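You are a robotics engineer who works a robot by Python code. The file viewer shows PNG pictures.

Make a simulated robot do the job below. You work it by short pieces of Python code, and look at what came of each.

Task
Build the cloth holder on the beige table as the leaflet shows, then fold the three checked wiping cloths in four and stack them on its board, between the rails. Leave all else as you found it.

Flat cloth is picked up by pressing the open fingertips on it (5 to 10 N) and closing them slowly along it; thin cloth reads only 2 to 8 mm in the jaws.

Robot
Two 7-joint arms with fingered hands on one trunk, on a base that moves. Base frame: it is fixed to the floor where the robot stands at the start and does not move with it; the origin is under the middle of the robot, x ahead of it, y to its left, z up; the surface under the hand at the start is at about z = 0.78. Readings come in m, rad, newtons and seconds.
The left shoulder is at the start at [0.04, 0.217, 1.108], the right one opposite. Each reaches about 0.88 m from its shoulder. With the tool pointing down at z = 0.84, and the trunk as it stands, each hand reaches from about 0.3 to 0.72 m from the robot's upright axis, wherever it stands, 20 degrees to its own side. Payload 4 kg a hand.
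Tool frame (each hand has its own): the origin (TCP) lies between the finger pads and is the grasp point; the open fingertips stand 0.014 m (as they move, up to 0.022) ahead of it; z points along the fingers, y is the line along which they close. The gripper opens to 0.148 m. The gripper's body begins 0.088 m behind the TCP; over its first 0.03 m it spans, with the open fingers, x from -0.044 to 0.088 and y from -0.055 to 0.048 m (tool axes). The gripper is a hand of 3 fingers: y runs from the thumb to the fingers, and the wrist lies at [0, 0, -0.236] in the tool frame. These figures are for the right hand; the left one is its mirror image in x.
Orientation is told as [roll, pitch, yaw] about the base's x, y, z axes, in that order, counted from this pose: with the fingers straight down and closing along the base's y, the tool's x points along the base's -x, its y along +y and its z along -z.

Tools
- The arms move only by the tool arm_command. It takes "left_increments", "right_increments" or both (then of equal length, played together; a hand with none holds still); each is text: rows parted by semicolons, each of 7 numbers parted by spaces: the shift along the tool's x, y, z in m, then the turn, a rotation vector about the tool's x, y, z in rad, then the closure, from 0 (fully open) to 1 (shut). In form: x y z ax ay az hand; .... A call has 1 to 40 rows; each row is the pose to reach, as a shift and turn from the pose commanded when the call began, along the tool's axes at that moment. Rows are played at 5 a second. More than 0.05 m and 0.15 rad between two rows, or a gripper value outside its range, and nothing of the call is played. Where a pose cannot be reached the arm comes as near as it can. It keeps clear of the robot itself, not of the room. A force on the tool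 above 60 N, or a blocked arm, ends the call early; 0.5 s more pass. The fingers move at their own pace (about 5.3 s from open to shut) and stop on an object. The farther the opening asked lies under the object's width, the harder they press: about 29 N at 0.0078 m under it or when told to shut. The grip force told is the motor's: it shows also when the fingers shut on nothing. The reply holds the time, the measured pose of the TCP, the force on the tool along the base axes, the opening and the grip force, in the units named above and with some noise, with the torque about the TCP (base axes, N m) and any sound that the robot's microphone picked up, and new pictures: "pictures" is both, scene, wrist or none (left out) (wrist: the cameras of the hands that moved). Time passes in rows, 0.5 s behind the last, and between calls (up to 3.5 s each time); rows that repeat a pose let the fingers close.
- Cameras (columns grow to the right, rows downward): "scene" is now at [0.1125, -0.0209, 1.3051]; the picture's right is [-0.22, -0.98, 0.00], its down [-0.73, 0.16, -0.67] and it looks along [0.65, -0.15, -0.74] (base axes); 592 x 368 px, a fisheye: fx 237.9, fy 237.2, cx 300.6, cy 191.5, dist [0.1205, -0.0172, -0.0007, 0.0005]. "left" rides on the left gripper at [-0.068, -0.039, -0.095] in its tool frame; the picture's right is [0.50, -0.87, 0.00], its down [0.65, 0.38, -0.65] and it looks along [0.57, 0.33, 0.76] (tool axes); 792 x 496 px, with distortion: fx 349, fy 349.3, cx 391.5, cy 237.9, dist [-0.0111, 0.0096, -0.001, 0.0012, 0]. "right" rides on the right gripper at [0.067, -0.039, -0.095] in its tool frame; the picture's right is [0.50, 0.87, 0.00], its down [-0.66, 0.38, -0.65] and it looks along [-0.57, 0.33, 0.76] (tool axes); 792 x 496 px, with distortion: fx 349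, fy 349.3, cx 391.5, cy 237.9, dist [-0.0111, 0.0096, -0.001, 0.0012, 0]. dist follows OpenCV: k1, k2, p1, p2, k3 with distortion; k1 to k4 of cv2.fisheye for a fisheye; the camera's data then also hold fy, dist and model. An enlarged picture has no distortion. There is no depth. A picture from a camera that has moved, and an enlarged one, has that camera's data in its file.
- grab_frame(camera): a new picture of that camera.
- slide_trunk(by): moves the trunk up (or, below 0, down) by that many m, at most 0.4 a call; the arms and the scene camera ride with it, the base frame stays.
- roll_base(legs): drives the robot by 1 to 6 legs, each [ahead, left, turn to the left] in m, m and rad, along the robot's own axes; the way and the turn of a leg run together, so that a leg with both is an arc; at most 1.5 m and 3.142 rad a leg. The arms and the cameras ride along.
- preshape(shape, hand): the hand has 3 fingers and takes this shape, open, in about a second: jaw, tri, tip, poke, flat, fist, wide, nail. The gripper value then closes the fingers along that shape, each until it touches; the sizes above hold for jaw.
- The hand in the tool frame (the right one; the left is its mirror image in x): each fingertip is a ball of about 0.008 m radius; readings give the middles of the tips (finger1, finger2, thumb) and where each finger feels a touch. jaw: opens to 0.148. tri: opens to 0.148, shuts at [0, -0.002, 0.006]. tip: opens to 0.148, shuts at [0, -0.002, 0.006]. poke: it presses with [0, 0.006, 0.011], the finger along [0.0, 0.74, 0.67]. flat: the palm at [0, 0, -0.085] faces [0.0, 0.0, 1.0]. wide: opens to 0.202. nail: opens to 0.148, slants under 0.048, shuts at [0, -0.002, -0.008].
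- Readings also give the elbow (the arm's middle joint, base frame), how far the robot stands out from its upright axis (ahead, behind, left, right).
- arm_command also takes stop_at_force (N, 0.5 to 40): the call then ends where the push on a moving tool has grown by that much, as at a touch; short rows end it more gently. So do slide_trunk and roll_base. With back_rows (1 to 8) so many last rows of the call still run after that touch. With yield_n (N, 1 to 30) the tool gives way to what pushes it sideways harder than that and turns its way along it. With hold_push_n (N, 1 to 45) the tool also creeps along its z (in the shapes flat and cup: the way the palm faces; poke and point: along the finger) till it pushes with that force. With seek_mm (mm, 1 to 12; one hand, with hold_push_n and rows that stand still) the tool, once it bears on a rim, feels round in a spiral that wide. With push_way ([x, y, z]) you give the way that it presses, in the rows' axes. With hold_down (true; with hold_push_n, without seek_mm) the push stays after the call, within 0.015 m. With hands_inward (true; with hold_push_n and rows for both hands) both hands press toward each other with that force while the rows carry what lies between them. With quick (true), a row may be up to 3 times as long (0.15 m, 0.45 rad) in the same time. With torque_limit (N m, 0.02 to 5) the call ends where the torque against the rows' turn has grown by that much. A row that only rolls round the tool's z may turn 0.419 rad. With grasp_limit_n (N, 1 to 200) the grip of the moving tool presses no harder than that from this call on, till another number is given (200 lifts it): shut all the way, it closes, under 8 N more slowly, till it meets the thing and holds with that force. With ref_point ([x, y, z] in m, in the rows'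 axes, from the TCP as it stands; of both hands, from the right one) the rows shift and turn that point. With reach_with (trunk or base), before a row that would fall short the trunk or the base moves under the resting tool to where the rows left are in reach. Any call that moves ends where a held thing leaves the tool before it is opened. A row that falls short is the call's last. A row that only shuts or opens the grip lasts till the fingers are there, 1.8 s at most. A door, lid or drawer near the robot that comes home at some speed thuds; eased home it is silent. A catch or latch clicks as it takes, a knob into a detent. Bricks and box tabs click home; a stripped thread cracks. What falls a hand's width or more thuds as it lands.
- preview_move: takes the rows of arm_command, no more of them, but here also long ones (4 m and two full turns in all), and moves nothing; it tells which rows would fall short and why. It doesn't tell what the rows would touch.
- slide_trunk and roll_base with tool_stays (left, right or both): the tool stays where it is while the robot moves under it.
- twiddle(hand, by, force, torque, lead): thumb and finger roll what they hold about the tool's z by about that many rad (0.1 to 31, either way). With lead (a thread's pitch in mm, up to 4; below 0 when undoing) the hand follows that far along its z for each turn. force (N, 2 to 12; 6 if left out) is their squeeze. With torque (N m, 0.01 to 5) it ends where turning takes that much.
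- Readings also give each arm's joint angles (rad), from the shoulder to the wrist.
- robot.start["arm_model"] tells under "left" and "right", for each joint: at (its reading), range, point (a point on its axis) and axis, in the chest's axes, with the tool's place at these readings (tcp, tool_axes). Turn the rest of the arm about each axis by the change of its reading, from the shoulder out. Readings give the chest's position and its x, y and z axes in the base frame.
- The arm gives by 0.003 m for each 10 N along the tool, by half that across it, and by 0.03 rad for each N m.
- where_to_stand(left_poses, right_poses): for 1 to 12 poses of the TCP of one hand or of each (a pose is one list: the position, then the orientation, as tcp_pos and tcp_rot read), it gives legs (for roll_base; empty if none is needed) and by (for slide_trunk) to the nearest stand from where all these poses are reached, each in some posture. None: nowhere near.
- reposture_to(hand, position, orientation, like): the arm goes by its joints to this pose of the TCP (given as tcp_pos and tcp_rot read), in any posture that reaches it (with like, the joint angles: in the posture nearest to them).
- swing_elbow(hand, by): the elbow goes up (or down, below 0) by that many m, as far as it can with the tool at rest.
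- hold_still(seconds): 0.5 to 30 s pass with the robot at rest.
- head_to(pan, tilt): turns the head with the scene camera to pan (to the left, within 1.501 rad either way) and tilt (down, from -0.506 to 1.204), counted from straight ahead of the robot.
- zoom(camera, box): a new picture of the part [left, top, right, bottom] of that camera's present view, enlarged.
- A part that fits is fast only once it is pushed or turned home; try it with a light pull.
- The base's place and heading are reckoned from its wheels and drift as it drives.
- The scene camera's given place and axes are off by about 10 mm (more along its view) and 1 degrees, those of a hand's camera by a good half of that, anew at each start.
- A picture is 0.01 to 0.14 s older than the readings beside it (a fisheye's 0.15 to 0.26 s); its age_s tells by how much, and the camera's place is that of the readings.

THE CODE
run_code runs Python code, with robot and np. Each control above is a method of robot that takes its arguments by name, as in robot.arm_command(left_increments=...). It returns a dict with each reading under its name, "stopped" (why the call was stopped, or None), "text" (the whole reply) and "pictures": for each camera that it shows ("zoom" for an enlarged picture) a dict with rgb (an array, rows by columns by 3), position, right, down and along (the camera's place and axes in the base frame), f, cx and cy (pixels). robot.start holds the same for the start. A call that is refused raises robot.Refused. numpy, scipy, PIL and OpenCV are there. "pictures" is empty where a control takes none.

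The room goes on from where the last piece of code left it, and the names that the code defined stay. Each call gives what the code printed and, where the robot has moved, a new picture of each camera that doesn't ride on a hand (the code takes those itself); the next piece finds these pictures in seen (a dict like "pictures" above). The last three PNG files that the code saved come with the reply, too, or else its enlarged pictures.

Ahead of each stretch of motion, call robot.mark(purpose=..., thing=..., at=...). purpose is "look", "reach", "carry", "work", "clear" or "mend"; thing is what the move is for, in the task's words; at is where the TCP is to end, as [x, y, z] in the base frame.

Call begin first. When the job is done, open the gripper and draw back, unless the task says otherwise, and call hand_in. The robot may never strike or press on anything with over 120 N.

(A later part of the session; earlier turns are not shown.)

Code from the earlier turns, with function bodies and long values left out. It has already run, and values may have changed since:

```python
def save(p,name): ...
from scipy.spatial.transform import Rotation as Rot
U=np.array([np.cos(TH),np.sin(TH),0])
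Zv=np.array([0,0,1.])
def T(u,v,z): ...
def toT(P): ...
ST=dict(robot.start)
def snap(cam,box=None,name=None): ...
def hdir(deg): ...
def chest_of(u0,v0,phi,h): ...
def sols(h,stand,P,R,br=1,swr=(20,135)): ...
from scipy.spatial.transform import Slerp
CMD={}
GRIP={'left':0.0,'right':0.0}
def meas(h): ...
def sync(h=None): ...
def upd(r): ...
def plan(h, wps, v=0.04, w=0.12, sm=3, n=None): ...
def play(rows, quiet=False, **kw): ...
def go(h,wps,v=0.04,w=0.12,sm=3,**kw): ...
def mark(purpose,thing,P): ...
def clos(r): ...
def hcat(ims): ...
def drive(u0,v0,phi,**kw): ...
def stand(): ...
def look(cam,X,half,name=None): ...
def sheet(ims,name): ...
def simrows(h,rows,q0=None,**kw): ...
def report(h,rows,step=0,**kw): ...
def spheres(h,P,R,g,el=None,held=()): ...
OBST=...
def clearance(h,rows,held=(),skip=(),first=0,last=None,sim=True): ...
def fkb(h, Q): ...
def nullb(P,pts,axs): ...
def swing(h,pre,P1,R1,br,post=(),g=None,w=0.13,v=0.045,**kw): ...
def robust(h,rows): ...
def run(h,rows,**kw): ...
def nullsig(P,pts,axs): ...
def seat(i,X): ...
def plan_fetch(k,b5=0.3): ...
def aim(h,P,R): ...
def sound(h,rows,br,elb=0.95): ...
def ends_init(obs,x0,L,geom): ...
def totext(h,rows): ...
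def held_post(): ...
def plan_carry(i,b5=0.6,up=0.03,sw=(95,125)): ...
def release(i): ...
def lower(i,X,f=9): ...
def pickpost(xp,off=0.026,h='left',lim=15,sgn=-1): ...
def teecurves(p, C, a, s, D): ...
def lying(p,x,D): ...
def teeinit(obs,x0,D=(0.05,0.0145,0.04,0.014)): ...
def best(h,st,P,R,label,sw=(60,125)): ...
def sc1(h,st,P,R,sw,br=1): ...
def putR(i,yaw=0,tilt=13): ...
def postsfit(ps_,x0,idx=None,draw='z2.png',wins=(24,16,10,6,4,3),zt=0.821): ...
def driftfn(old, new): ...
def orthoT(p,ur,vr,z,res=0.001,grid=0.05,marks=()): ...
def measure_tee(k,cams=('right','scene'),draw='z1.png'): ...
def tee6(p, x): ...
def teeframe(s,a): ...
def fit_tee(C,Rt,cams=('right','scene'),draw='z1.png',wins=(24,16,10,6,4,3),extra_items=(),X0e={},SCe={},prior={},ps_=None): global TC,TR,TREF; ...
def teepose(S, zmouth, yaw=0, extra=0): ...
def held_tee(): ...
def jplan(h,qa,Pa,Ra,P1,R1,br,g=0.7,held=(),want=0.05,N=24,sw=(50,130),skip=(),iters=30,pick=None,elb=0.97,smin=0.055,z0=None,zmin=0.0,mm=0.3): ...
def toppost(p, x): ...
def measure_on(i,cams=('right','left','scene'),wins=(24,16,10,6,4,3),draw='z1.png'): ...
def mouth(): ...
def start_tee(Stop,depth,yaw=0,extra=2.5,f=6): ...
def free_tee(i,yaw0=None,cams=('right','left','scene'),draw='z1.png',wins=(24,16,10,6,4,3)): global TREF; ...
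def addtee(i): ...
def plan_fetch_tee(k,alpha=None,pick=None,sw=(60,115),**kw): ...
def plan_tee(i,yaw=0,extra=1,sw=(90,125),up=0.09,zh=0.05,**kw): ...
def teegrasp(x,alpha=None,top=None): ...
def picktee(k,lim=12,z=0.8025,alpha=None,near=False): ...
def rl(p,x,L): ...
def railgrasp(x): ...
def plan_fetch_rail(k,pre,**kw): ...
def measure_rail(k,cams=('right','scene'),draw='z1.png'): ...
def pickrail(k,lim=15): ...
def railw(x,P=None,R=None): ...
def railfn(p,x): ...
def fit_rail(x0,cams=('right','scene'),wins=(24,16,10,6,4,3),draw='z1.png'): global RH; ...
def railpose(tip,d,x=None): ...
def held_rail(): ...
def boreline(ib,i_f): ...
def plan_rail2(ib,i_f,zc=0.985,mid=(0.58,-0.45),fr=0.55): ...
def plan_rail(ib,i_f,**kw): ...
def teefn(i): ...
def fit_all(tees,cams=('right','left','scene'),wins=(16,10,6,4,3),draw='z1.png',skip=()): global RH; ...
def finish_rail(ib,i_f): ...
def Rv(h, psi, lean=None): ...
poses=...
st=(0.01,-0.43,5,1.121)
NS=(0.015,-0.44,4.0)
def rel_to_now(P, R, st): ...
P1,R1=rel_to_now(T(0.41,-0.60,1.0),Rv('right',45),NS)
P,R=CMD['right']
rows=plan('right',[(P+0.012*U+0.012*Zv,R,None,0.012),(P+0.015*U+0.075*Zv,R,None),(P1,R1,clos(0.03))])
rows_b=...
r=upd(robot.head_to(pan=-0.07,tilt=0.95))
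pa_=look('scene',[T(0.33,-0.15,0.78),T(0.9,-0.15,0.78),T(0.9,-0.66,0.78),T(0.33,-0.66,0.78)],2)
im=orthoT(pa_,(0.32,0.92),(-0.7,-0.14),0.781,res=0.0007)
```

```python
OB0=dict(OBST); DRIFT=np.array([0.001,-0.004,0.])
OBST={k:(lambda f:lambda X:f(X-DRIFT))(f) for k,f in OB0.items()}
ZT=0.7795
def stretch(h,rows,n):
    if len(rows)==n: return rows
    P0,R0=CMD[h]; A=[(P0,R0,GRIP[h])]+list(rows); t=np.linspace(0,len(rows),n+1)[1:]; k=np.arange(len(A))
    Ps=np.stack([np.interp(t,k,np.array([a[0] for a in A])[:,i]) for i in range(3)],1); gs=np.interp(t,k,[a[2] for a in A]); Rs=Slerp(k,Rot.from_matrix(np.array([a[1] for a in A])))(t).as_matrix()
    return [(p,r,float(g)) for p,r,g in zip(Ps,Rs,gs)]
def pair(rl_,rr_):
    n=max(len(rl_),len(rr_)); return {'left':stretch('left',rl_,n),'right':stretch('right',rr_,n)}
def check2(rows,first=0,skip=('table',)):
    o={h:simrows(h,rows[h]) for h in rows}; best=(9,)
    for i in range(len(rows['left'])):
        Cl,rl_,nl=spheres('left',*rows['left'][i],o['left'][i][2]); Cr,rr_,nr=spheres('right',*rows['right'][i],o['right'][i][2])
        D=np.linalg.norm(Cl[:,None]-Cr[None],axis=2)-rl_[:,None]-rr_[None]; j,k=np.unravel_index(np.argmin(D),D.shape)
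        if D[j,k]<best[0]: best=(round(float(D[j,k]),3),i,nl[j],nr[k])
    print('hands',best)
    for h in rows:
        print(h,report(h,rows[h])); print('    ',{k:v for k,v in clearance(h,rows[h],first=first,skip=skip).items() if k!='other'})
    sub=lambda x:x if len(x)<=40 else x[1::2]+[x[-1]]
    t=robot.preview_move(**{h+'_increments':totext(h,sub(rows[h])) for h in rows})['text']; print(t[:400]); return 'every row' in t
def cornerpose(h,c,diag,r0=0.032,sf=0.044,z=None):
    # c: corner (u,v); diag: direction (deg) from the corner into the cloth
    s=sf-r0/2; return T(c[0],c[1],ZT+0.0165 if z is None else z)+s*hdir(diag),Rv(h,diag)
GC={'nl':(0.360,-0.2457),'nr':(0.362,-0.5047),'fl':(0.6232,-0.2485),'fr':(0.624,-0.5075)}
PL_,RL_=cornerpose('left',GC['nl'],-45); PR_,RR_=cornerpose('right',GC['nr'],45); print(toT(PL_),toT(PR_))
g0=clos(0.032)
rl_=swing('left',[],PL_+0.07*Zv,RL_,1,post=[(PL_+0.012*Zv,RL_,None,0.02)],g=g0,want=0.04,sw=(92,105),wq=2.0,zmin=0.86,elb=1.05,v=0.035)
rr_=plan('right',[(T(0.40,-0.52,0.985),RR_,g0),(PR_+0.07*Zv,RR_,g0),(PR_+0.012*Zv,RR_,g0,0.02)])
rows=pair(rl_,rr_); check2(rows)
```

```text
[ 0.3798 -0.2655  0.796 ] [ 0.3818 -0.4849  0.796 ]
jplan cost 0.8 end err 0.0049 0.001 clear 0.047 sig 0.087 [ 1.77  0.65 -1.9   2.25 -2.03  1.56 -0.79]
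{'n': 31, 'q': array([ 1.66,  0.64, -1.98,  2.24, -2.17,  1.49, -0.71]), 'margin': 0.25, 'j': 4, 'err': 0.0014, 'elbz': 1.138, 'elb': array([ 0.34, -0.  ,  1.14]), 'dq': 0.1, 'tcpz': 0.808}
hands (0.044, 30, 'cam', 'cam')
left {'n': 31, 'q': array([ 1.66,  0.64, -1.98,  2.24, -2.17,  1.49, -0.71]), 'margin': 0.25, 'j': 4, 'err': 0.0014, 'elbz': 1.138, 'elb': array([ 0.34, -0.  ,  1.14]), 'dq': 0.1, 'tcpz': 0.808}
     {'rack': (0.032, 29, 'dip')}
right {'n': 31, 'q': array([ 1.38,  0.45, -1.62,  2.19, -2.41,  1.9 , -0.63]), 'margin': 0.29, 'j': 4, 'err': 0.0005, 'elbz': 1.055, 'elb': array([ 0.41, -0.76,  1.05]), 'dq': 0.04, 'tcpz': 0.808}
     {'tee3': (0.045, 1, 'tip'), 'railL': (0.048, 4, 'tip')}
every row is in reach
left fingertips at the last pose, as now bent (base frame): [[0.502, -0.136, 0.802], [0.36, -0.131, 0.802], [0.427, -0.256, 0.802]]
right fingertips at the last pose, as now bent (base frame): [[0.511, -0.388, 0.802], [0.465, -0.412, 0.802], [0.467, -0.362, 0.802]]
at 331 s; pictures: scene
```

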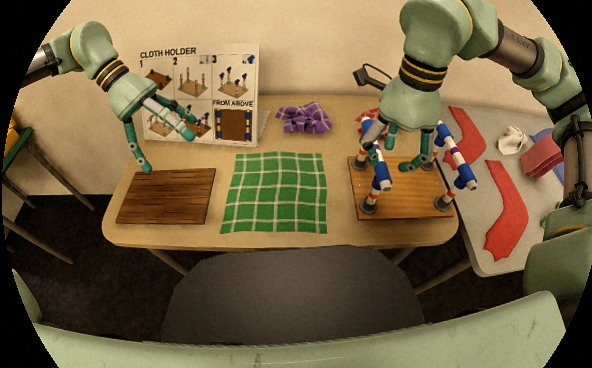

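```python
RL_=Rv('left',-165)
rl_=swing('left',[],PL_+0.07*Zv,RL_,1,post=[(PL_+0.012*Zv,RL_,None,0.02)],g=g0,want=0.03,sw=(92,105),wq=2.0,zmin=0.86,elb=1.05,v=0.035,w=0.14)
rows=pair(rl_,rr_); check2(rows); report('left',rows['left'],step=3)
# the poses after closing and after the lift
for dl,dr in (((0.008,-0.022,0),(0.008,0.022,0)),((0.01,-0.01,0.11),(0.01,0.01,0.11))):
    ex={'left':rows['left'][::2]+[(PL_+T(*dl),RL_,1.0)],'right':rows['right'][::2]+[(PR_+T(*dr),RR_,1.0)]}
    print(robot.preview_move(**{h+'_increments':totext(h,ex[h]) for h in ex})['text'][:200])
```

```text
jplan cost 2.1 end err 0.0047 0.003 clear 0.041 sig 0.101 [ 1.91  0.6  -2.08  2.26 -1.93  1.37 -2.8 ]
{'n': 34, 'q': array([ 1.79,  0.58, -2.14,  2.24, -2.09,  1.31, -2.71]), 'margin': 0.23, 'j': 7, 'err': 0.0014, 'elbz': 1.174, 'elb': array([ 0.35, -0.02,  1.17]), 'dq': 0.13, 'tcpz': 0.808}
hands (0.082, 18, 'cam', 'cam')
left {'n': 34, 'q': array([ 1.79,  0.58, -2.14,  2.24, -2.09,  1.31, -2.71]), 'margin': 0.23, 'j': 7, 'err': 0.0014, 'elbz': 1.174, 'elb': array([ 0.35, -0.02,  1.17]), 'dq': 0.13, 'tcpz': 0.808}
     {'rack': (0.032, 32, 'dip')}
right {'n': 34, 'q': array([ 1.38,  0.45, -1.62,  2.19, -2.41,  1.9 , -0.63]), 'margin': 0.29, 'j': 4, 'err': 0.0004, 'elbz': 1.055, 'elb': array([ 0.41, -0.76,  1.05]), 'dq': 0.03, 'tcpz': 0.808}
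     {'tee3': (0.045, 2, 'tip'), 'railL': (0.048, 4, 'tip')}
every row is in reach
left fingertips at the last pose, as now bent (base frame): [[0.427, -0.256, 0.802], [0.502, -0.136, 0.802], [0.36, -0.131, 0.802]]
right fingertips at the last pose, as now bent (base frame): [[0.511, -0.388, 0.802], [0.465, -0.412, 0.802], [0.467, -0.362, 0.802]]
0 [ 2.14  0.85 -2.2   1.67 -1.06  1.49 -0.04] tcp [ 0.458 -0.198  1.   ] el [0.25 0.06 1.25]
3 [ 2.06  0.85 -2.15  1.69 -1.05  1.56 -0.37] tcp [ 0.432 -0.215  0.987] el [0.26 0.05 1.23]
6 [ 1.99  0.84 -2.09  1.73 -1.05  1.62 -0.76] tcp [ 0.403 -0.232  0.978] el [0.27 0.05 1.21]
9 [ 1.93  0.83 -2.04  1.78 -1.09  1.66 -1.13] tcp [ 0.378 -0.243  0.972] el [0.28 0.05 1.2 ]
12 [ 1.9   0.82 -2.    1.85 -1.15  1.68 -1.47] tcp [ 0.359 -0.248  0.964] el [0.29 0.05 1.2 ]
15 [ 1.9   0.8  -1.97  1.92 -1.26  1.67 -1.77] tcp [ 0.348 -0.249  0.949] el [0.29 0.04 1.2 ]
18 [ 1.9   0.77 -1.97  2.   -1.38  1.63 -2.05] tcp [ 0.346 -0.247  0.929] el [0.3  0.03 1.2 ]
21 [ 1.9   0.73 -1.99  2.08 -1.53  1.57 -2.29] tcp [ 0.351 -0.245  0.907] el [0.31 0.02 1.2 ]
24 [ 1.91  0.69 -2.02  2.16 -1.69  1.5  -2.5 ] tcp [ 0.362 -0.248  0.887] el [0.32 0.01 1.21]
27 [ 1.91  0.64 -2.06  2.23 -1.85  1.42 -2.69] tcp [ 0.374 -0.257  0.872] el [ 0.33 -0.    1.21]
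30 [ 1.86  0.6  -2.11  2.26 -2.01  1.34 -2.75] tcp [ 0.38  -0.265  0.838] el [ 0.34 -0.01  1.2 ]
33 [ 1.79  0.58 -2.14  2.24 -2.09  1.31 -2.71] tcp [ 0.38  -0.265  0.808] el [ 0.35 -0.02  1.17]
33 [ 1.79  0.58 -2.14  2.24 -2.09  1.31 -2.71] tcp [ 0.38  -0.265  0.808] el [ 0.35 -0.02  1.17]
every row is in reach
left fingertips at the last pose, as now bent (base frame): [[0.439, -0.276, 0.79], [0.515, -0.156, 0.79], [0.373, -0.15, 0.79]]
right fingertips at the last pose, as now bent (b
every row is in reach
left fingertips at the last pose, as now bent (base frame): [[0.439, -0.264, 0.9], [0.514, -0.144, 0.9], [0.372, -0.138, 0.9]]
right fingertips at the last pose, as now bent (bas
at 331 s; pictures: scene
```

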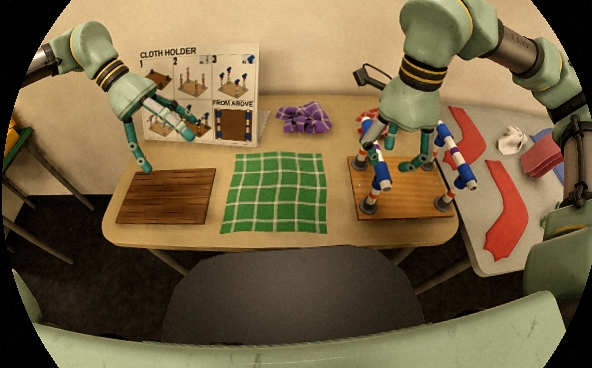

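```python
RL_=Rv('left',75)
rl_=swing('left',[],PL_+0.07*Zv,RL_,1,post=[(PL_+0.012*Zv,RL_,None,0.02)],g=g0,want=0.03,sw=(92,105),wq=2.0,zmin=0.86,elb=1.05,v=0.035,w=0.14)
if len(rl_)<21: rl_=stretch('left',rl_,21)
rows=pair(rl_,rr_); check2(rows); report('left',rows['left'],step=3)
```

```text
jplan cost 1.0 end err 0.0050 0.001 clear 0.030 sig 0.089 [ 1.78  0.65 -1.91  2.25 -2.03  1.55  1.31]
{'n': 31, 'q': array([ 1.67,  0.64, -1.99,  2.24, -2.17,  1.48,  1.39]), 'margin': 0.24, 'j': 4, 'err': 0.0015, 'elbz': 1.14, 'elb': array([ 0.34, -0.  ,  1.14]), 'dq': 0.21, 'tcpz': 0.808}
hands (0.057, 19, 'palm', 'cam')
left {'n': 31, 'q': array([ 1.67,  0.64, -1.99,  2.24, -2.17,  1.48,  1.39]), 'margin': 0.24, 'j': 4, 'err': 0.0015, 'elbz': 1.14, 'elb': array([ 0.34, -0.  ,  1.14]), 'dq': 0.21, 'tcpz': 0.808}
     {'rack': (0.032, 29, 'dip')}
right {'n': 31, 'q': array([ 1.38,  0.45, -1.62,  2.19, -2.41,  1.9 , -0.63]), 'margin': 0.29, 'j': 4, 'err': 0.0005, 'elbz': 1.055, 'elb': array([ 0.41, -0.76,  1.05]), 'dq': 0.04, 'tcpz': 0.808}
     {'tee3': (0.045, 1, 'tip'), 'railL': (0.048, 4, 'tip')}
every row is in reach
left fingertips at the last pose, as now bent (base frame): [[0.36, -0.131, 0.802], [0.427, -0.256, 0.802], [0.502, -0.136, 0.802]]
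right fingertips at the last pose, as now bent (base frame): [[0.511, -0.388, 0.802], [0.465, -0.412, 0.802], [0.467, -0.362, 0.802]]
0 [ 2.14  0.85 -2.21  1.67 -1.07  1.49 -0.04] tcp [ 0.459 -0.197  0.999] el [0.25 0.05 1.25]
3 [ 2.17  0.83 -2.21  1.79 -1.2   1.43 -0.18] tcp [ 0.447 -0.201  0.983] el [0.25 0.05 1.25]
6 [ 2.2   0.8  -2.22  1.93 -1.36  1.34 -0.32] tcp [ 0.441 -0.207  0.969] el [0.26 0.04 1.27]
9 [ 2.23  0.75 -2.23  2.07 -1.57  1.23 -0.39] tcp [ 0.446 -0.218  0.958] el [0.26 0.03 1.28]
12 [ 2.23  0.62 -2.27  2.2  -1.92  1.12 -0.26] tcp [ 0.472 -0.245  0.945] el [ 0.29 -0.01  1.3 ]
15 [ 2.07  0.48 -2.23  2.2  -2.33  1.22  0.31] tcp [ 0.507 -0.28   0.91 ] el [ 0.34 -0.05  1.27]
18 [ 1.96  0.47 -2.16  2.18 -2.37  1.34  0.67] tcp [ 0.498 -0.285  0.883] el [ 0.35 -0.06  1.23]
21 [ 1.88  0.51 -2.07  2.2  -2.29  1.44  0.96] tcp [ 0.464 -0.28   0.867] el [ 0.35 -0.04  1.21]
24 [ 1.82  0.6  -1.97  2.24 -2.13  1.51  1.21] tcp [ 0.412 -0.271  0.863] el [ 0.34 -0.02  1.19]
27 [ 1.74  0.65 -1.95  2.26 -2.1   1.51  1.36] tcp [ 0.38  -0.265  0.838] el [ 0.34 -0.    1.16]
30 [ 1.67  0.64 -1.99  2.24 -2.17  1.48  1.39] tcp [ 0.38  -0.265  0.808] el [ 0.34 -0.    1.14]
30 [ 1.67  0.64 -1.99  2.24 -2.17  1.48  1.39] tcp [ 0.38  -0.265  0.808] el [ 0.34 -0.    1.14]
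at 331 s; pictures: scene
```

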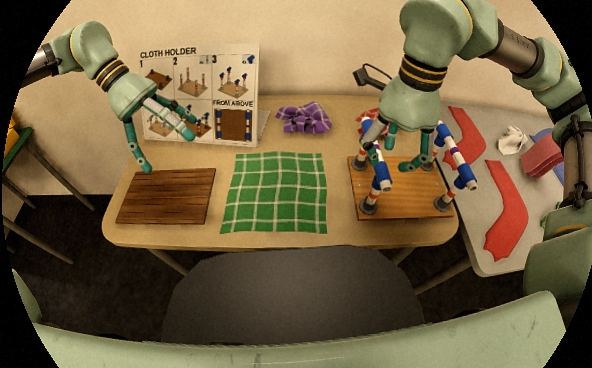

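```python
rl_=plan('left',[(PL_+0.075*Zv+0.005*U,RL_,g0,None,17),(PL_+0.012*Zv,RL_,g0,0.02)],w=0.12)
rows=pair(rl_,rr_); ok=check2(rows); report('left',rows['left'],step=3); print(sound('left',rows['left'],1,1.03))
```

```text
hands (0.083, 23, 'pip', 'pip')
left {'n': 24, 'q': array([ 2.02,  0.4 , -2.48,  2.24, -1.91,  0.89,  1.66]), 'margin': 0.09, 'j': 3, 'err': 0.0006, 'elbz': 1.246, 'elb': array([ 0.36, -0.07,  1.25]), 'dq': 0.1, 'tcpz': 0.808}
     {'rack': (0.032, 22, 'dip')}
right {'n': 24, 'q': array([ 1.38,  0.45, -1.62,  2.19, -2.41,  1.9 , -0.63]), 'margin': 0.29, 'j': 4, 'err': 0.0006, 'elbz': 1.055, 'elb': array([ 0.41, -0.76,  1.05]), 'dq': 0.05, 'tcpz': 0.808}
     {'tee3': (0.045, 1, 'tip'), 'railL': (0.048, 3, 'tip')}
every row is in reach
left fingertips at the last pose, as now bent (base frame): [[0.36, -0.131, 0.802], [0.427, -0.256, 0.802], [0.502, -0.136, 0.802]]
right fingertips at the last pose, as now bent (base frame): [[0.511, -0.388, 0.802], [0.465, -0.412, 0.802], [0.467, -0.362, 0.802]]
0 [ 2.14  0.85 -2.21  1.67 -1.06  1.49 -0.03] tcp [ 0.459 -0.197  0.999] el [0.25 0.06 1.25]
3 [ 2.17  0.85 -2.23  1.78 -1.12  1.37  0.15] tcp [ 0.449 -0.207  0.982] el [0.25 0.05 1.25]
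6 [ 2.19  0.82 -2.27  1.91 -1.19  1.25  0.37] tcp [ 0.436 -0.218  0.96 ] el [0.26 0.05 1.26]
9 [ 2.21  0.76 -2.32  2.02 -1.29  1.14  0.62] tcp [ 0.423 -0.23   0.938] el [0.26 0.03 1.27]
12 [ 2.21  0.68 -2.36  2.12 -1.41  1.04  0.89] tcp [ 0.411 -0.242  0.916] el [0.28 0.01 1.28]
15 [ 2.2   0.57 -2.4   2.2  -1.54  0.98  1.17] tcp [ 0.398 -0.253  0.894] el [ 0.3  -0.02  1.29]
18 [ 2.17  0.45 -2.42  2.25 -1.68  0.96  1.45] tcp [ 0.386 -0.264  0.871] el [ 0.32 -0.06  1.29]
21 [ 2.05  0.4  -2.47  2.25 -1.87  0.9   1.63] tcp [ 0.381 -0.265  0.819] el [ 0.35 -0.07  1.26]
23 [ 2.02  0.4  -2.48  2.24 -1.91  0.89  1.66] tcp [ 0.38  -0.265  0.808] el [ 0.36 -0.07  1.25]
False
at 331 s; pictures: scene
```

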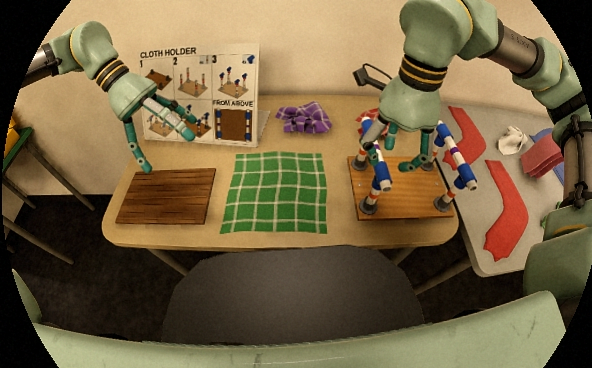

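```python
rl_=swing('left',[],PL_+0.07*Zv,RL_,1,post=[(PL_+0.012*Zv,RL_,None,0.02)],g=g0,want=0.03,sw=(100,112),wq=1.5,zmin=0.87,elb=1.05,v=0.045,w=0.14)
rows=pair(rl_,rr_); ok=check2(rows); report('left',rows['left'],step=4)
if ok and sound('left',rows['left'],1,1.03):
    mark('reach','green wiping cloth, near corners',PR_)
    r=play(rows); sync()
    sheet([snap('left')['rgb'],snap('right')['rgb']],'z1.png')
```

```text
jplan cost 0.8 end err 0.0049 0.001 clear 0.045 sig 0.095 [ 1.9   0.61 -2.07  2.25 -1.93  1.38  1.38]
{'n': 27, 'q': array([ 1.79,  0.58, -2.14,  2.24, -2.09,  1.31,  1.48]), 'margin': 0.24, 'j': 4, 'err': 0.0015, 'elbz': 1.174, 'elb': array([ 0.35, -0.02,  1.17]), 'dq': 0.21, 'tcpz': 0.808}
hands (0.077, 17, 'palm', 'cam')
left {'n': 27, 'q': array([ 1.79,  0.58, -2.14,  2.24, -2.09,  1.31,  1.48]), 'margin': 0.24, 'j': 4, 'err': 0.0015, 'elbz': 1.174, 'elb': array([ 0.35, -0.02,  1.17]), 'dq': 0.21, 'tcpz': 0.808}
     {'rack': (0.032, 25, 'dip')}
right {'n': 27, 'q': array([ 1.38,  0.45, -1.62,  2.19, -2.41,  1.9 , -0.63]), 'margin': 0.29, 'j': 4, 'err': 0.0005, 'elbz': 1.055, 'elb': array([ 0.41, -0.76,  1.05]), 'dq': 0.04, 'tcpz': 0.808}
     {'tee3': (0.045, 1, 'tip'), 'railL': (0.048, 3, 'tip')}
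every row is in reach
left fingertips at the last pose, as now bent (base frame): [[0.36, -0.131, 0.802], [0.427, -0.256, 0.802], [0.502, -0.136, 0.802]]
right fingertips at the last pose, as now bent (base frame): [[0.511, -0.388, 0.802], [0.465, -0.412, 0.802], [0.467, -0.362, 0.802]]
0 [ 2.14  0.85 -2.21  1.67 -1.07  1.49 -0.04] tcp [ 0.459 -0.197  0.999] el [0.25 0.05 1.25]
4 [ 2.21  0.81 -2.23  1.86 -1.27  1.41 -0.16] tcp [ 0.438 -0.204  0.98 ] el [0.25 0.04 1.27]
8 [ 2.28  0.73 -2.25  2.09 -1.54  1.28 -0.21] tcp [ 0.435 -0.214  0.969] el [0.26 0.02 1.29]
12 [ 2.24  0.53 -2.26  2.21 -2.02  1.19  0.3 ] tcp [ 0.48  -0.255  0.952] el [ 0.3  -0.04  1.31]
16 [ 2.09  0.5  -2.19  2.19 -2.11  1.29  0.85] tcp [ 0.474 -0.268  0.91 ] el [ 0.33 -0.05  1.27]
20 [ 1.96  0.57 -2.11  2.24 -2.    1.36  1.25] tcp [ 0.411 -0.267  0.874] el [ 0.34 -0.02  1.23]
24 [ 1.81  0.59 -2.13  2.25 -2.06  1.32  1.46] tcp [ 0.38  -0.265  0.819] el [ 0.34 -0.02  1.18]
26 [ 1.79  0.58 -2.14  2.24 -2.09  1.31  1.48] tcp [ 0.38  -0.265  0.808] el [ 0.35 -0.02  1.17]
left t=336.9 uvz [ 0.3801 -0.2648  0.8084] F [-0.3  0.4  0.5] w 0.0479 gf 0.1 q [ 1.76  0.6  -2.11  2.24 -2.1   1.34  1.45] stopped: None
right t=336.9 uvz [ 0.3818 -0.4848  0.8082] F [-0.3  0.2  0. ] w 0.0472 gf 0.1 q [ 1.38  0.45 -1.62  2.19 -2.41  1.9  -0.63] stopped: None
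at 337 s; pictures: scene, z1.png
```

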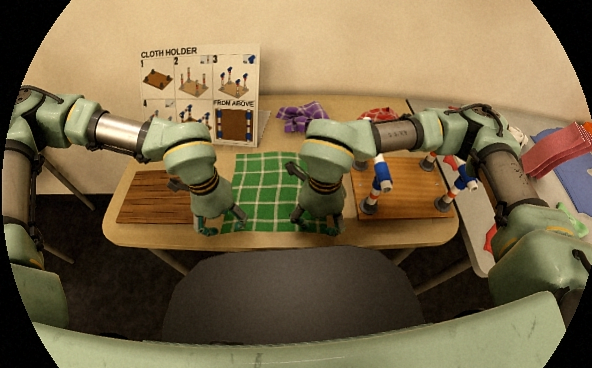

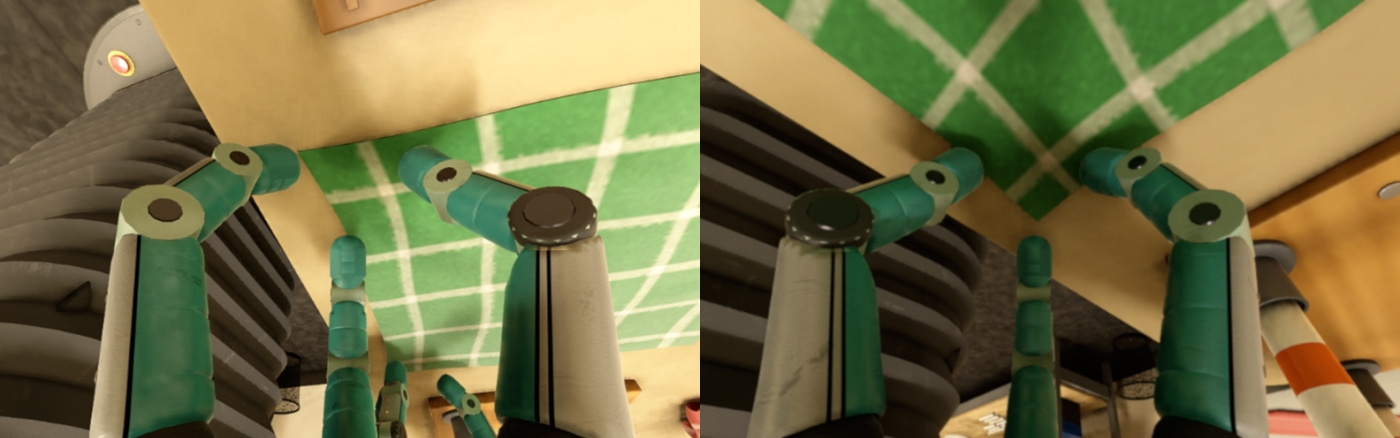

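```python
def tips(h):
    P,R=meas(h); return [toT(P+R@np.array(t)) for t in ST[h+'_fingertips']]
def handview(h,z=ZT+0.001,half=0.07,res=0.00025,extra=()):
    p=snap(h); c=toT(meas(h)[0]); return orthoT(p,(c[0]-half,c[0]+half),(c[1]-half,c[1]+half),z,res=res,grid=0.02,marks=[(t[0],t[1],0.008) for t in tips(h)]+list(extra))
save(hcat([handview('left'),handview('right')]),'z1.png'); print(tips('left'),tips('right'))
```

```text
[array([ 0.3567, -0.2417,  0.8026]), array([ 0.372 , -0.2955,  0.8023]), array([ 0.4104, -0.256 ,  0.8015])] [array([ 0.4115, -0.4935,  0.8025]), array([ 0.3579, -0.5077,  0.8021]), array([ 0.3745, -0.4536,  0.8026])]
at 337 s; pictures: z1.png
```

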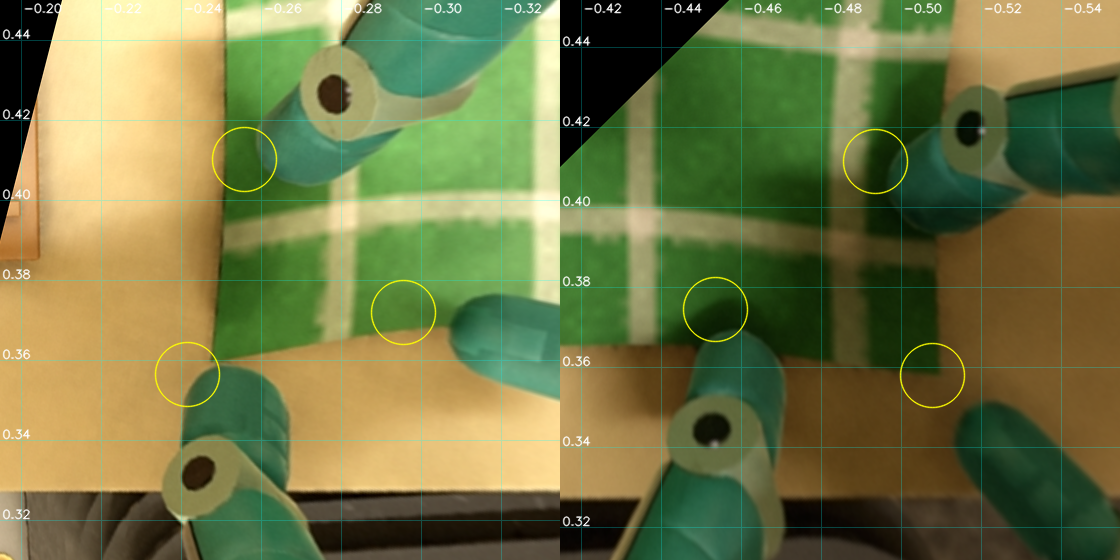

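```python
def pinch(D,f=7,r0=0.032,n=10,lim=200):
    # D: {hand:(P over the cloth, R, shift while closing)}
    rows={h:plan(h,[(P+0.003*Zv,R,clos(r0),0.008),(P,R,clos(r0),0.008)],sm=1) for h,(P,R,s) in D.items()}
    if len(rows)==2: rows=pair(rows['left'],rows['right'])
    r=play(rows,quiet=True); print({h:np.round(ST[h+'_wrist_force'],1) for h in D})
    rows={h:[(P,R,clos(r0))]*4+[(P+s*t,R,clos(r0)+(1-clos(r0))*t) for t in np.linspace(0,1,n+1)[1:]]+[(P+s,R,1.0)]*2 for h,(P,R,s) in D.items()}
    r=play(rows,hold_push_n=f,grasp_limit_n=lim)
    for h in D: print(h,ST[h+'_fingertips'],ST[h+'_touch'])
    return r
zc=ZT+0.0165
D={'left':(T(0.386,-0.271,zc),RL_,T(0.008,-0.021,0)),'right':(T(0.385,-0.488,zc),RR_,T(0.008,0.021,0))}
mark('work','pinch the near corners of the green cloth',T(0.393,-0.467,0.794))
r=pinch(D); print(r['text'][-400:])
sheet([snap('left')['rgb'],snap('right')['rgb']],'z1.png'); look('scene',[T(0.33,-0.2,0.78),T(0.64,-0.2,0.78),T(0.64,-0.55,0.78),T(0.33,-0.55,0.78)],2,'z2.png');
```

```text
{'left': array([-0.6,  0.2,  2.1]), 'right': array([-1. , -0.4,  1.8])}
left t=342.0 uvz [ 0.3941 -0.2925  0.798 ] F [ 0.4  2.6 13.2] w 0.0 gf 7.2 q [ 1.72  0.51 -2.08  2.16 -2.11  1.35  1.47] stopped: None
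right t=342.0 uvz [ 0.3931 -0.467   0.7923] F [-1.4 -1.6  7.6] w 0.0132 gf 29.0 q [ 1.36  0.4  -1.64  2.1  -2.42  1.86 -0.65] stopped: None
left [[-0.0068, 0.0003, 0.0081], [0.0048, 0.0025, 0.008], [-0.0005, -0.0093, 0.0074]] [[-0.0093, 0.002, 0.0028], [0.0087, 0.0007, 0.0015], [0.0007, -0.0187, 0.0047]]
right [[0.006, 0.0008, 0.0004], [-0.0074, 0.0063, 0.0027], [-0.0009, -0.0069, 0.0019]] [[0.0069, 0.0043, 0.001], [-0.0067, 0.0044, 0.001], [-0.0003, -0.0176, 0.006]]
 tool's z of: [4.712, -2.269]
right joints allow a turn about the tool's z of: [4.014, -2.793]
trunk travel left (down, up): [-0.292, 0.214]
robot x, y, heading: [0.1166, -0.4265, 0.29]
stands out: [0.46, 0.28, 0.45, 0.39]
chest position: [0.1184, -0.4222, 1.122]
chest axes: [[0.9583, 0.2859, -0.0028], [-0.2859, 0.9583, -0.0002], [0.0027, 0.001, 1.0]]
head pan, tilt: [-0.07, 0.949]
stops so far: 1
at 342 s; pictures: scene, z1.png, z2.png
```

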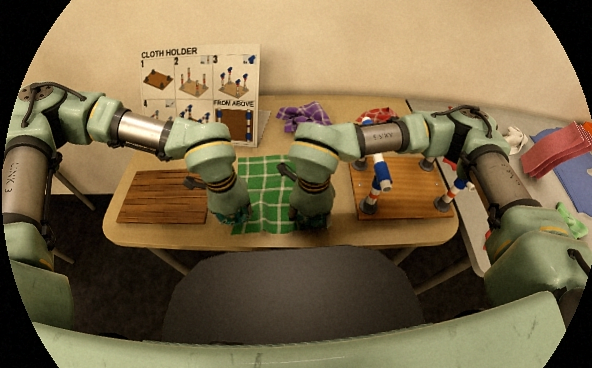

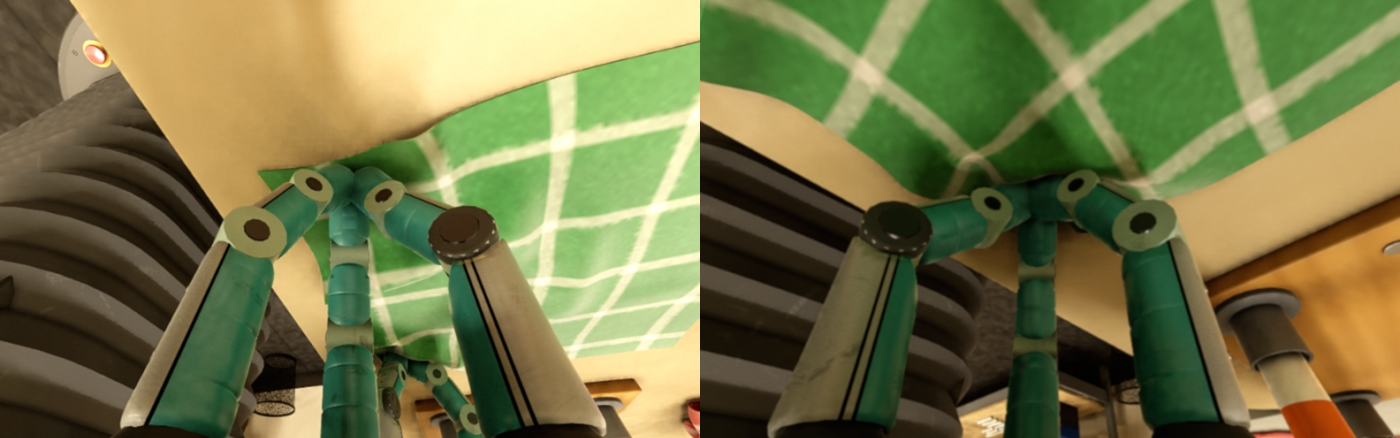

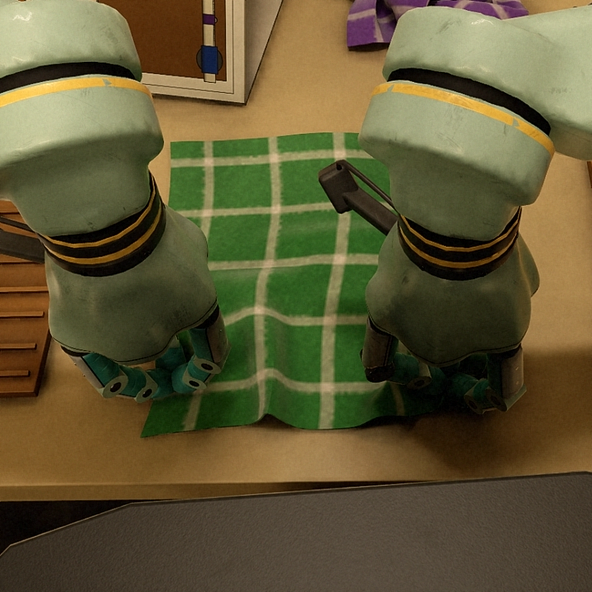

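```python
a_=snap('left',[270,130,520,300]); b_=snap('right',[250,130,520,300]); sheet([a_['rgb'],b_['rgb']],'z1.png')
look('scene',[T(0.34,-0.22,0.78),T(0.44,-0.22,0.78),T(0.44,-0.53,0.78),T(0.34,-0.53,0.78)],0,'z2.png')
c_=snap('left',[330,330,520,440],'z3.png')
print(r['text'])
```

```text
clock: 342.0
left_tcp_pos: [0.4494, -0.1971, 0.798]
left_tcp_rot: [-0.009, -0.002, 2.056]
left_wrist_force: [-0.2, 2.6, 13.2]
left_mean force: [-1.74, 2.55, 13.23]
left_wrist_torque: [0.05, -0.09, 0.01]
left_gripper_width: 0.0
left_gripper_force: 7.2
left_shape: jaw
left_fingertips: [[-0.0068, 0.0003, 0.0081], [0.0048, 0.0025, 0.008], [-0.0005, -0.0093, 0.0074]]
left_joint angles: [1.717, 0.51, -2.082, 2.162, -2.107, 1.346, 1.473]
left_elbow: [0.364, 0.039, 1.157]
right_tcp_pos: [0.4874, -0.3675, 0.7923]
right_tcp_rot: [0.0, 0.0, -2.651]
right_wrist_force: [-1.0, -1.9, 7.6]
right_mean force: [-0.83, -2.08, 6.96]
right_wrist_torque: [0.05, -0.02, 0.01]
right_gripper_width: 0.0132
right_gripper_force: 29.0
right_shape: jaw
right_fingertips: [[0.006, 0.0008, 0.0004], [-0.0074, 0.0063, 0.0027], [-0.0009, -0.0069, 0.0019]]
right_joint angles: [1.356, 0.401, -1.642, 2.101, -2.417, 1.864, -0.653]
right_elbow: [0.574, -0.633, 1.046]
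left joints allow a turn about the tool's z of: [4.712, -2.269]
right joints allow a turn about the tool's z of: [4.014, -2.793]
trunk travel left (down, up): [-0.292, 0.214]
robot x, y, heading: [0.1166, -0.4265, 0.29]
stands out: [0.46, 0.28, 0.45, 0.39]
chest position: [0.1184, -0.4222, 1.122]
chest axes: [[0.9583, 0.2859, -0.0028], [-0.2859, 0.9583, -0.0002], [0.0027, 0.001, 1.0]]
head pan, tilt: [-0.07, 0.949]
stops so far: 1
at 342 s; pictures: z1.png, z2.png, z3.png
```

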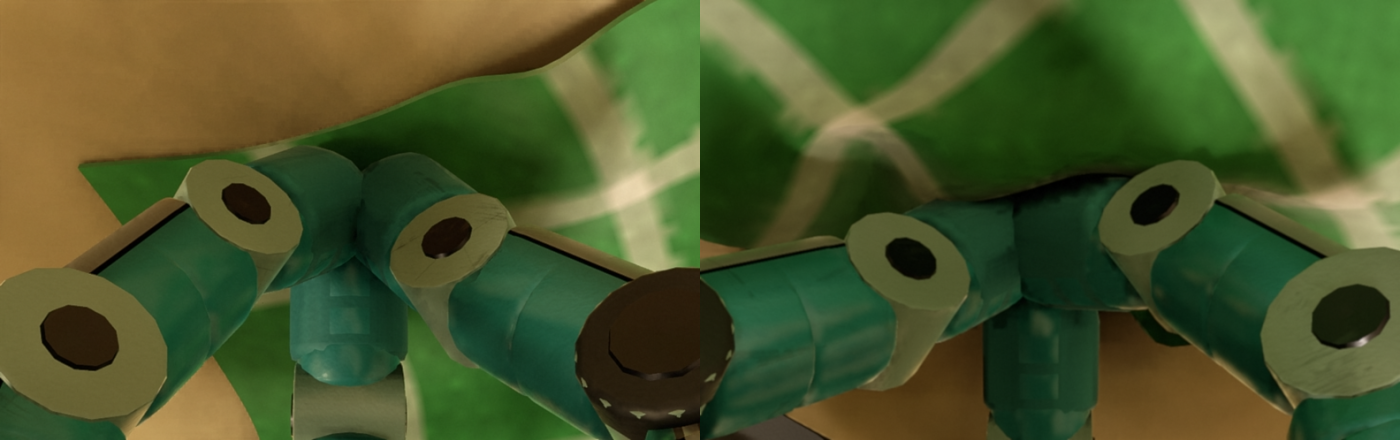

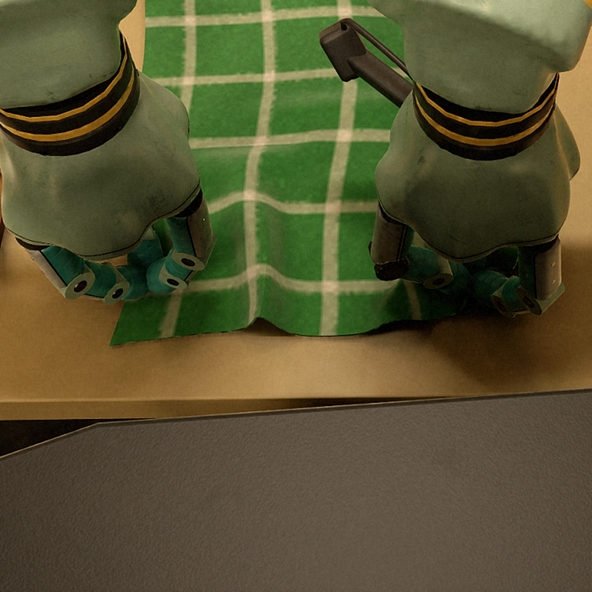

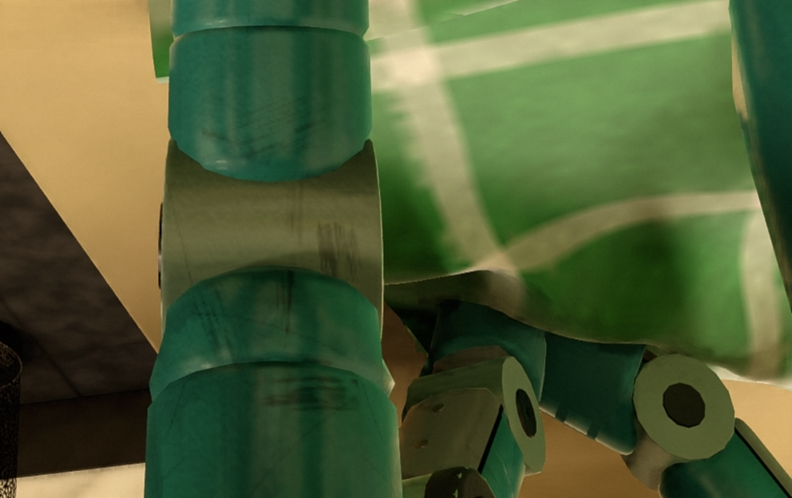

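```python
mark('mend','green wiping cloth, near-left corner',T(0.395,-0.28,0.81))
Pl,Pr=CMD['left'][0],CMD['right'][0]
rl_=plan('left',[(Pl+0.014*Zv,RL_,1.0,0.007),(T(0.398,-0.285,0.815),RL_,clos(0.05),0.02,13)],sm=1)
rr_=plan('right',[(Pr+0.028*Zv,RR_,1.0,0.005)],sm=1)
r=play({'left':rl_,'right':rr_}); print(ST['right_fingertips'],ST['right_touch'])
a_=snap('left'); b_=snap('right'); sheet([a_['rgb'],b_['rgb']],'z1.png')
look('scene',[T(0.33,-0.2,0.78),T(0.64,-0.2,0.78),T(0.64,-0.55,0.78),T(0.33,-0.55,0.78)],2,'z2.png');
```

```text
off by left 0.0048 0.006
left t=347.4 uvz [ 0.3975 -0.2854  0.8102] F [-0.9 -0.2 -0.3] w 0.0832 gf 0.1 q [ 1.74  0.54 -2.07  2.16 -2.06  1.35  1.42] stopped: None
right t=347.4 uvz [ 0.393  -0.4667  0.8177] F [-0.3 -0.2  0. ] w 0.0129 gf 29.0 q [ 1.4   0.4  -1.61  2.13 -2.37  1.9  -0.65] stopped: None
[[0.0069, 0.0011, 0.0025], [-0.0069, 0.0066, 0.0022], [-0.0009, -0.0069, 0.0019]] [[0.0069, 0.0043, 0.001], [-0.0067, 0.0044, 0.001], [-0.0003, -0.0176, 0.006]]
at 349 s; pictures: scene, z1.png, z2.png
```

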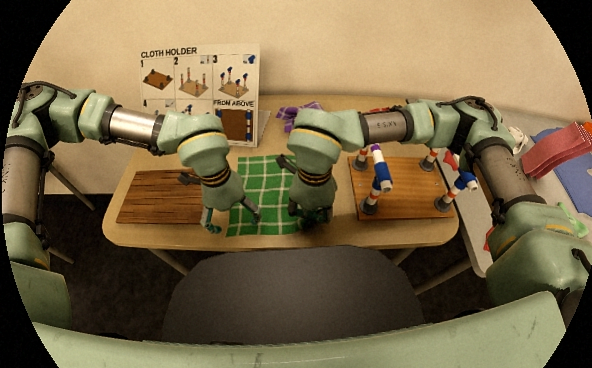

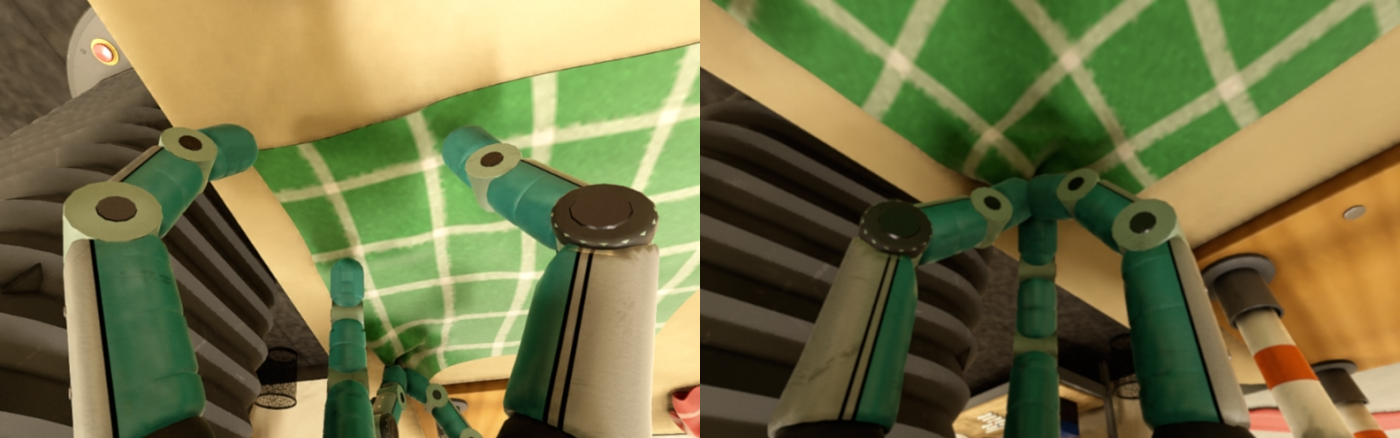

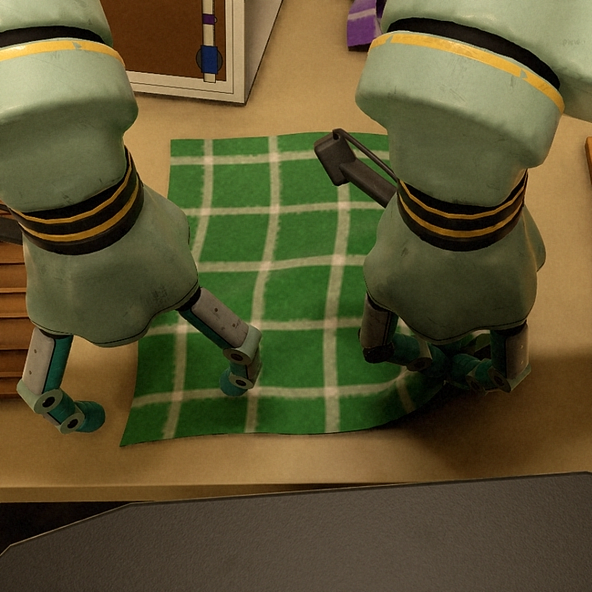

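```python
b_=snap('right',[270,130,500,280]); c_=snap('left',[380,350,520,440]); d_=look('scene',[T(0.36,-0.42,0.78),T(0.42,-0.42,0.82),T(0.42,-0.51,0.82),T(0.36,-0.51,0.78)],0)
sheet([b_['rgb'],c_['rgb'],d_['rgb'],handview('left',half=0.08,res=0.00028)],'z1.png'); print(tips('left'))
```

```text
[array([ 0.3624, -0.2502,  0.8051]), array([ 0.3843, -0.3341,  0.8053]), array([ 0.4458, -0.2721,  0.8043])]
at 349 s; pictures: z1.png
```

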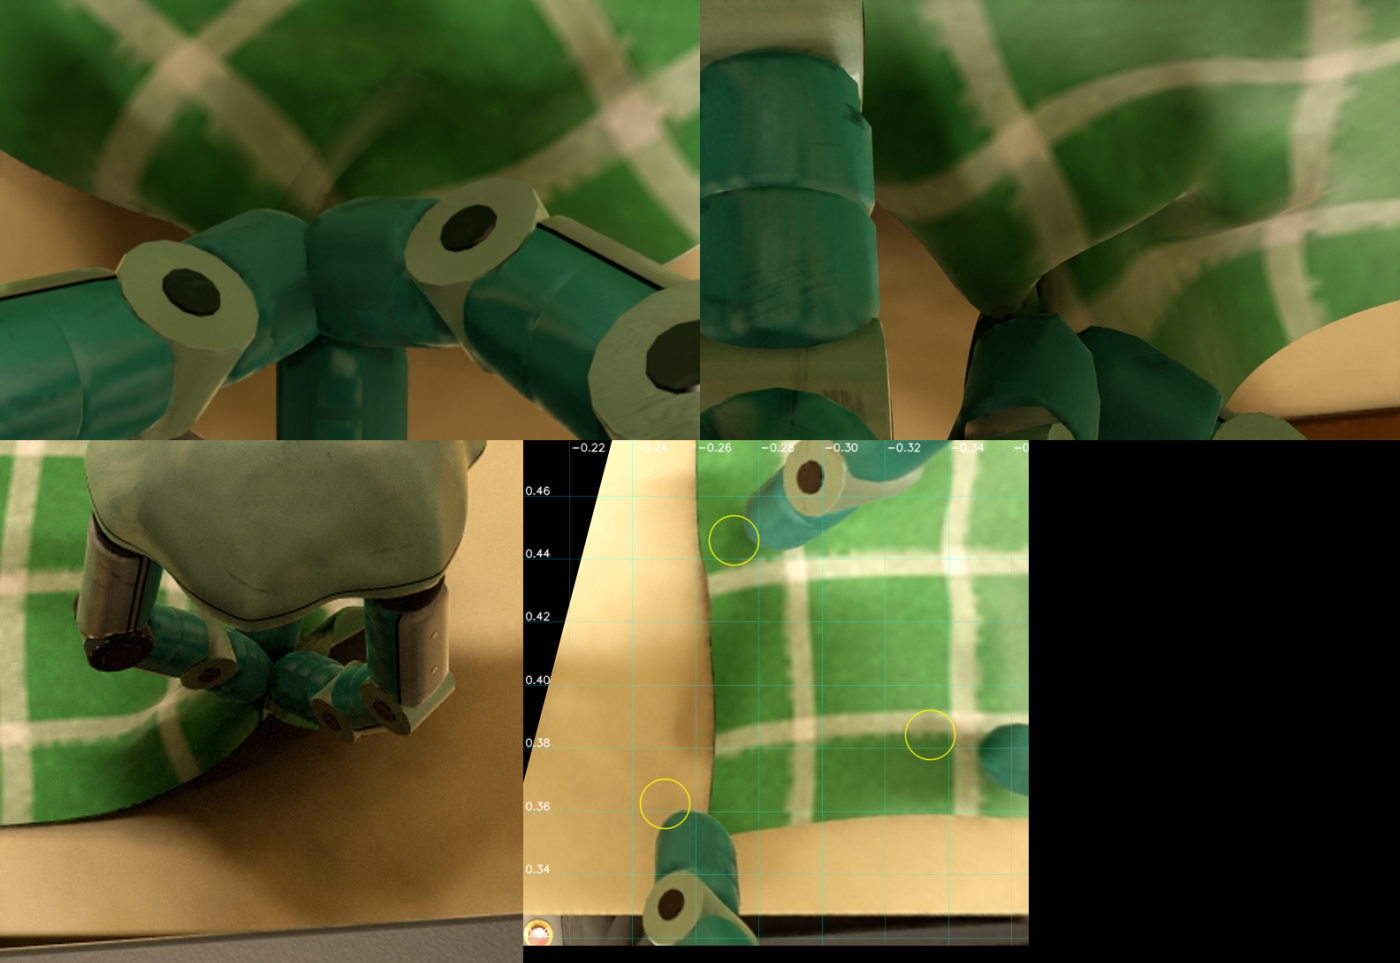

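```python
sync('left')
P_=T(0.381,-0.2885,ZT+0.0165); r0=0.042
mark('mend','green wiping cloth, near-left corner',P_)
r=go('left',[(P_+0.006*Zv,RL_,clos(r0),0.01,3),(P_,RL_,clos(r0),0.008)],sm=1)
s_=T(0,-0.005,0); n=6
rows=[(P_,RL_,clos(r0))]*4+[(P_+s_*t,RL_,clos(r0+(0.026-r0)*t)) for t in np.linspace(0,1,n+1)[1:]]
r=play({'left':rows},hold_push_n=9,grasp_limit_n=200); print(ST['left_fingertips'],ST['left_touch'])
a_=snap('left',[200,80,620,340]); d_=look('scene',[T(0.34,-0.24,0.78),T(0.44,-0.24,0.8),T(0.44,-0.36,0.8),T(0.34,-0.36,0.78)],0); sheet([a_['rgb'],d_['rgb']],'z1.png')
```

```text
left t=350.0 uvz [ 0.3812 -0.288   0.7965] F [-0.5  0.   0.8] w 0.0673 gf 0.0 q [ 1.71  0.53 -2.08  2.21 -2.13  1.36  1.5 ] stopped: None
left t=352.0 uvz [ 0.3817 -0.2889  0.7947] F [-1.4  0.2  9.2] w 0.0624 gf 0.0 q [ 1.7   0.53 -2.08  2.2  -2.14  1.36  1.51] stopped: stopped in row 5 (left hand): the held thing left the tool; the commanded pose is now the measured one
[[-0.0326, 0.0187, 0.0056], [0.0302, 0.0161, 0.0046], [-0.0005, -0.0391, 0.005]] [[-0.0331, 0.0193, 0.014], None, None]
at 352 s; pictures: scene, z1.png
```

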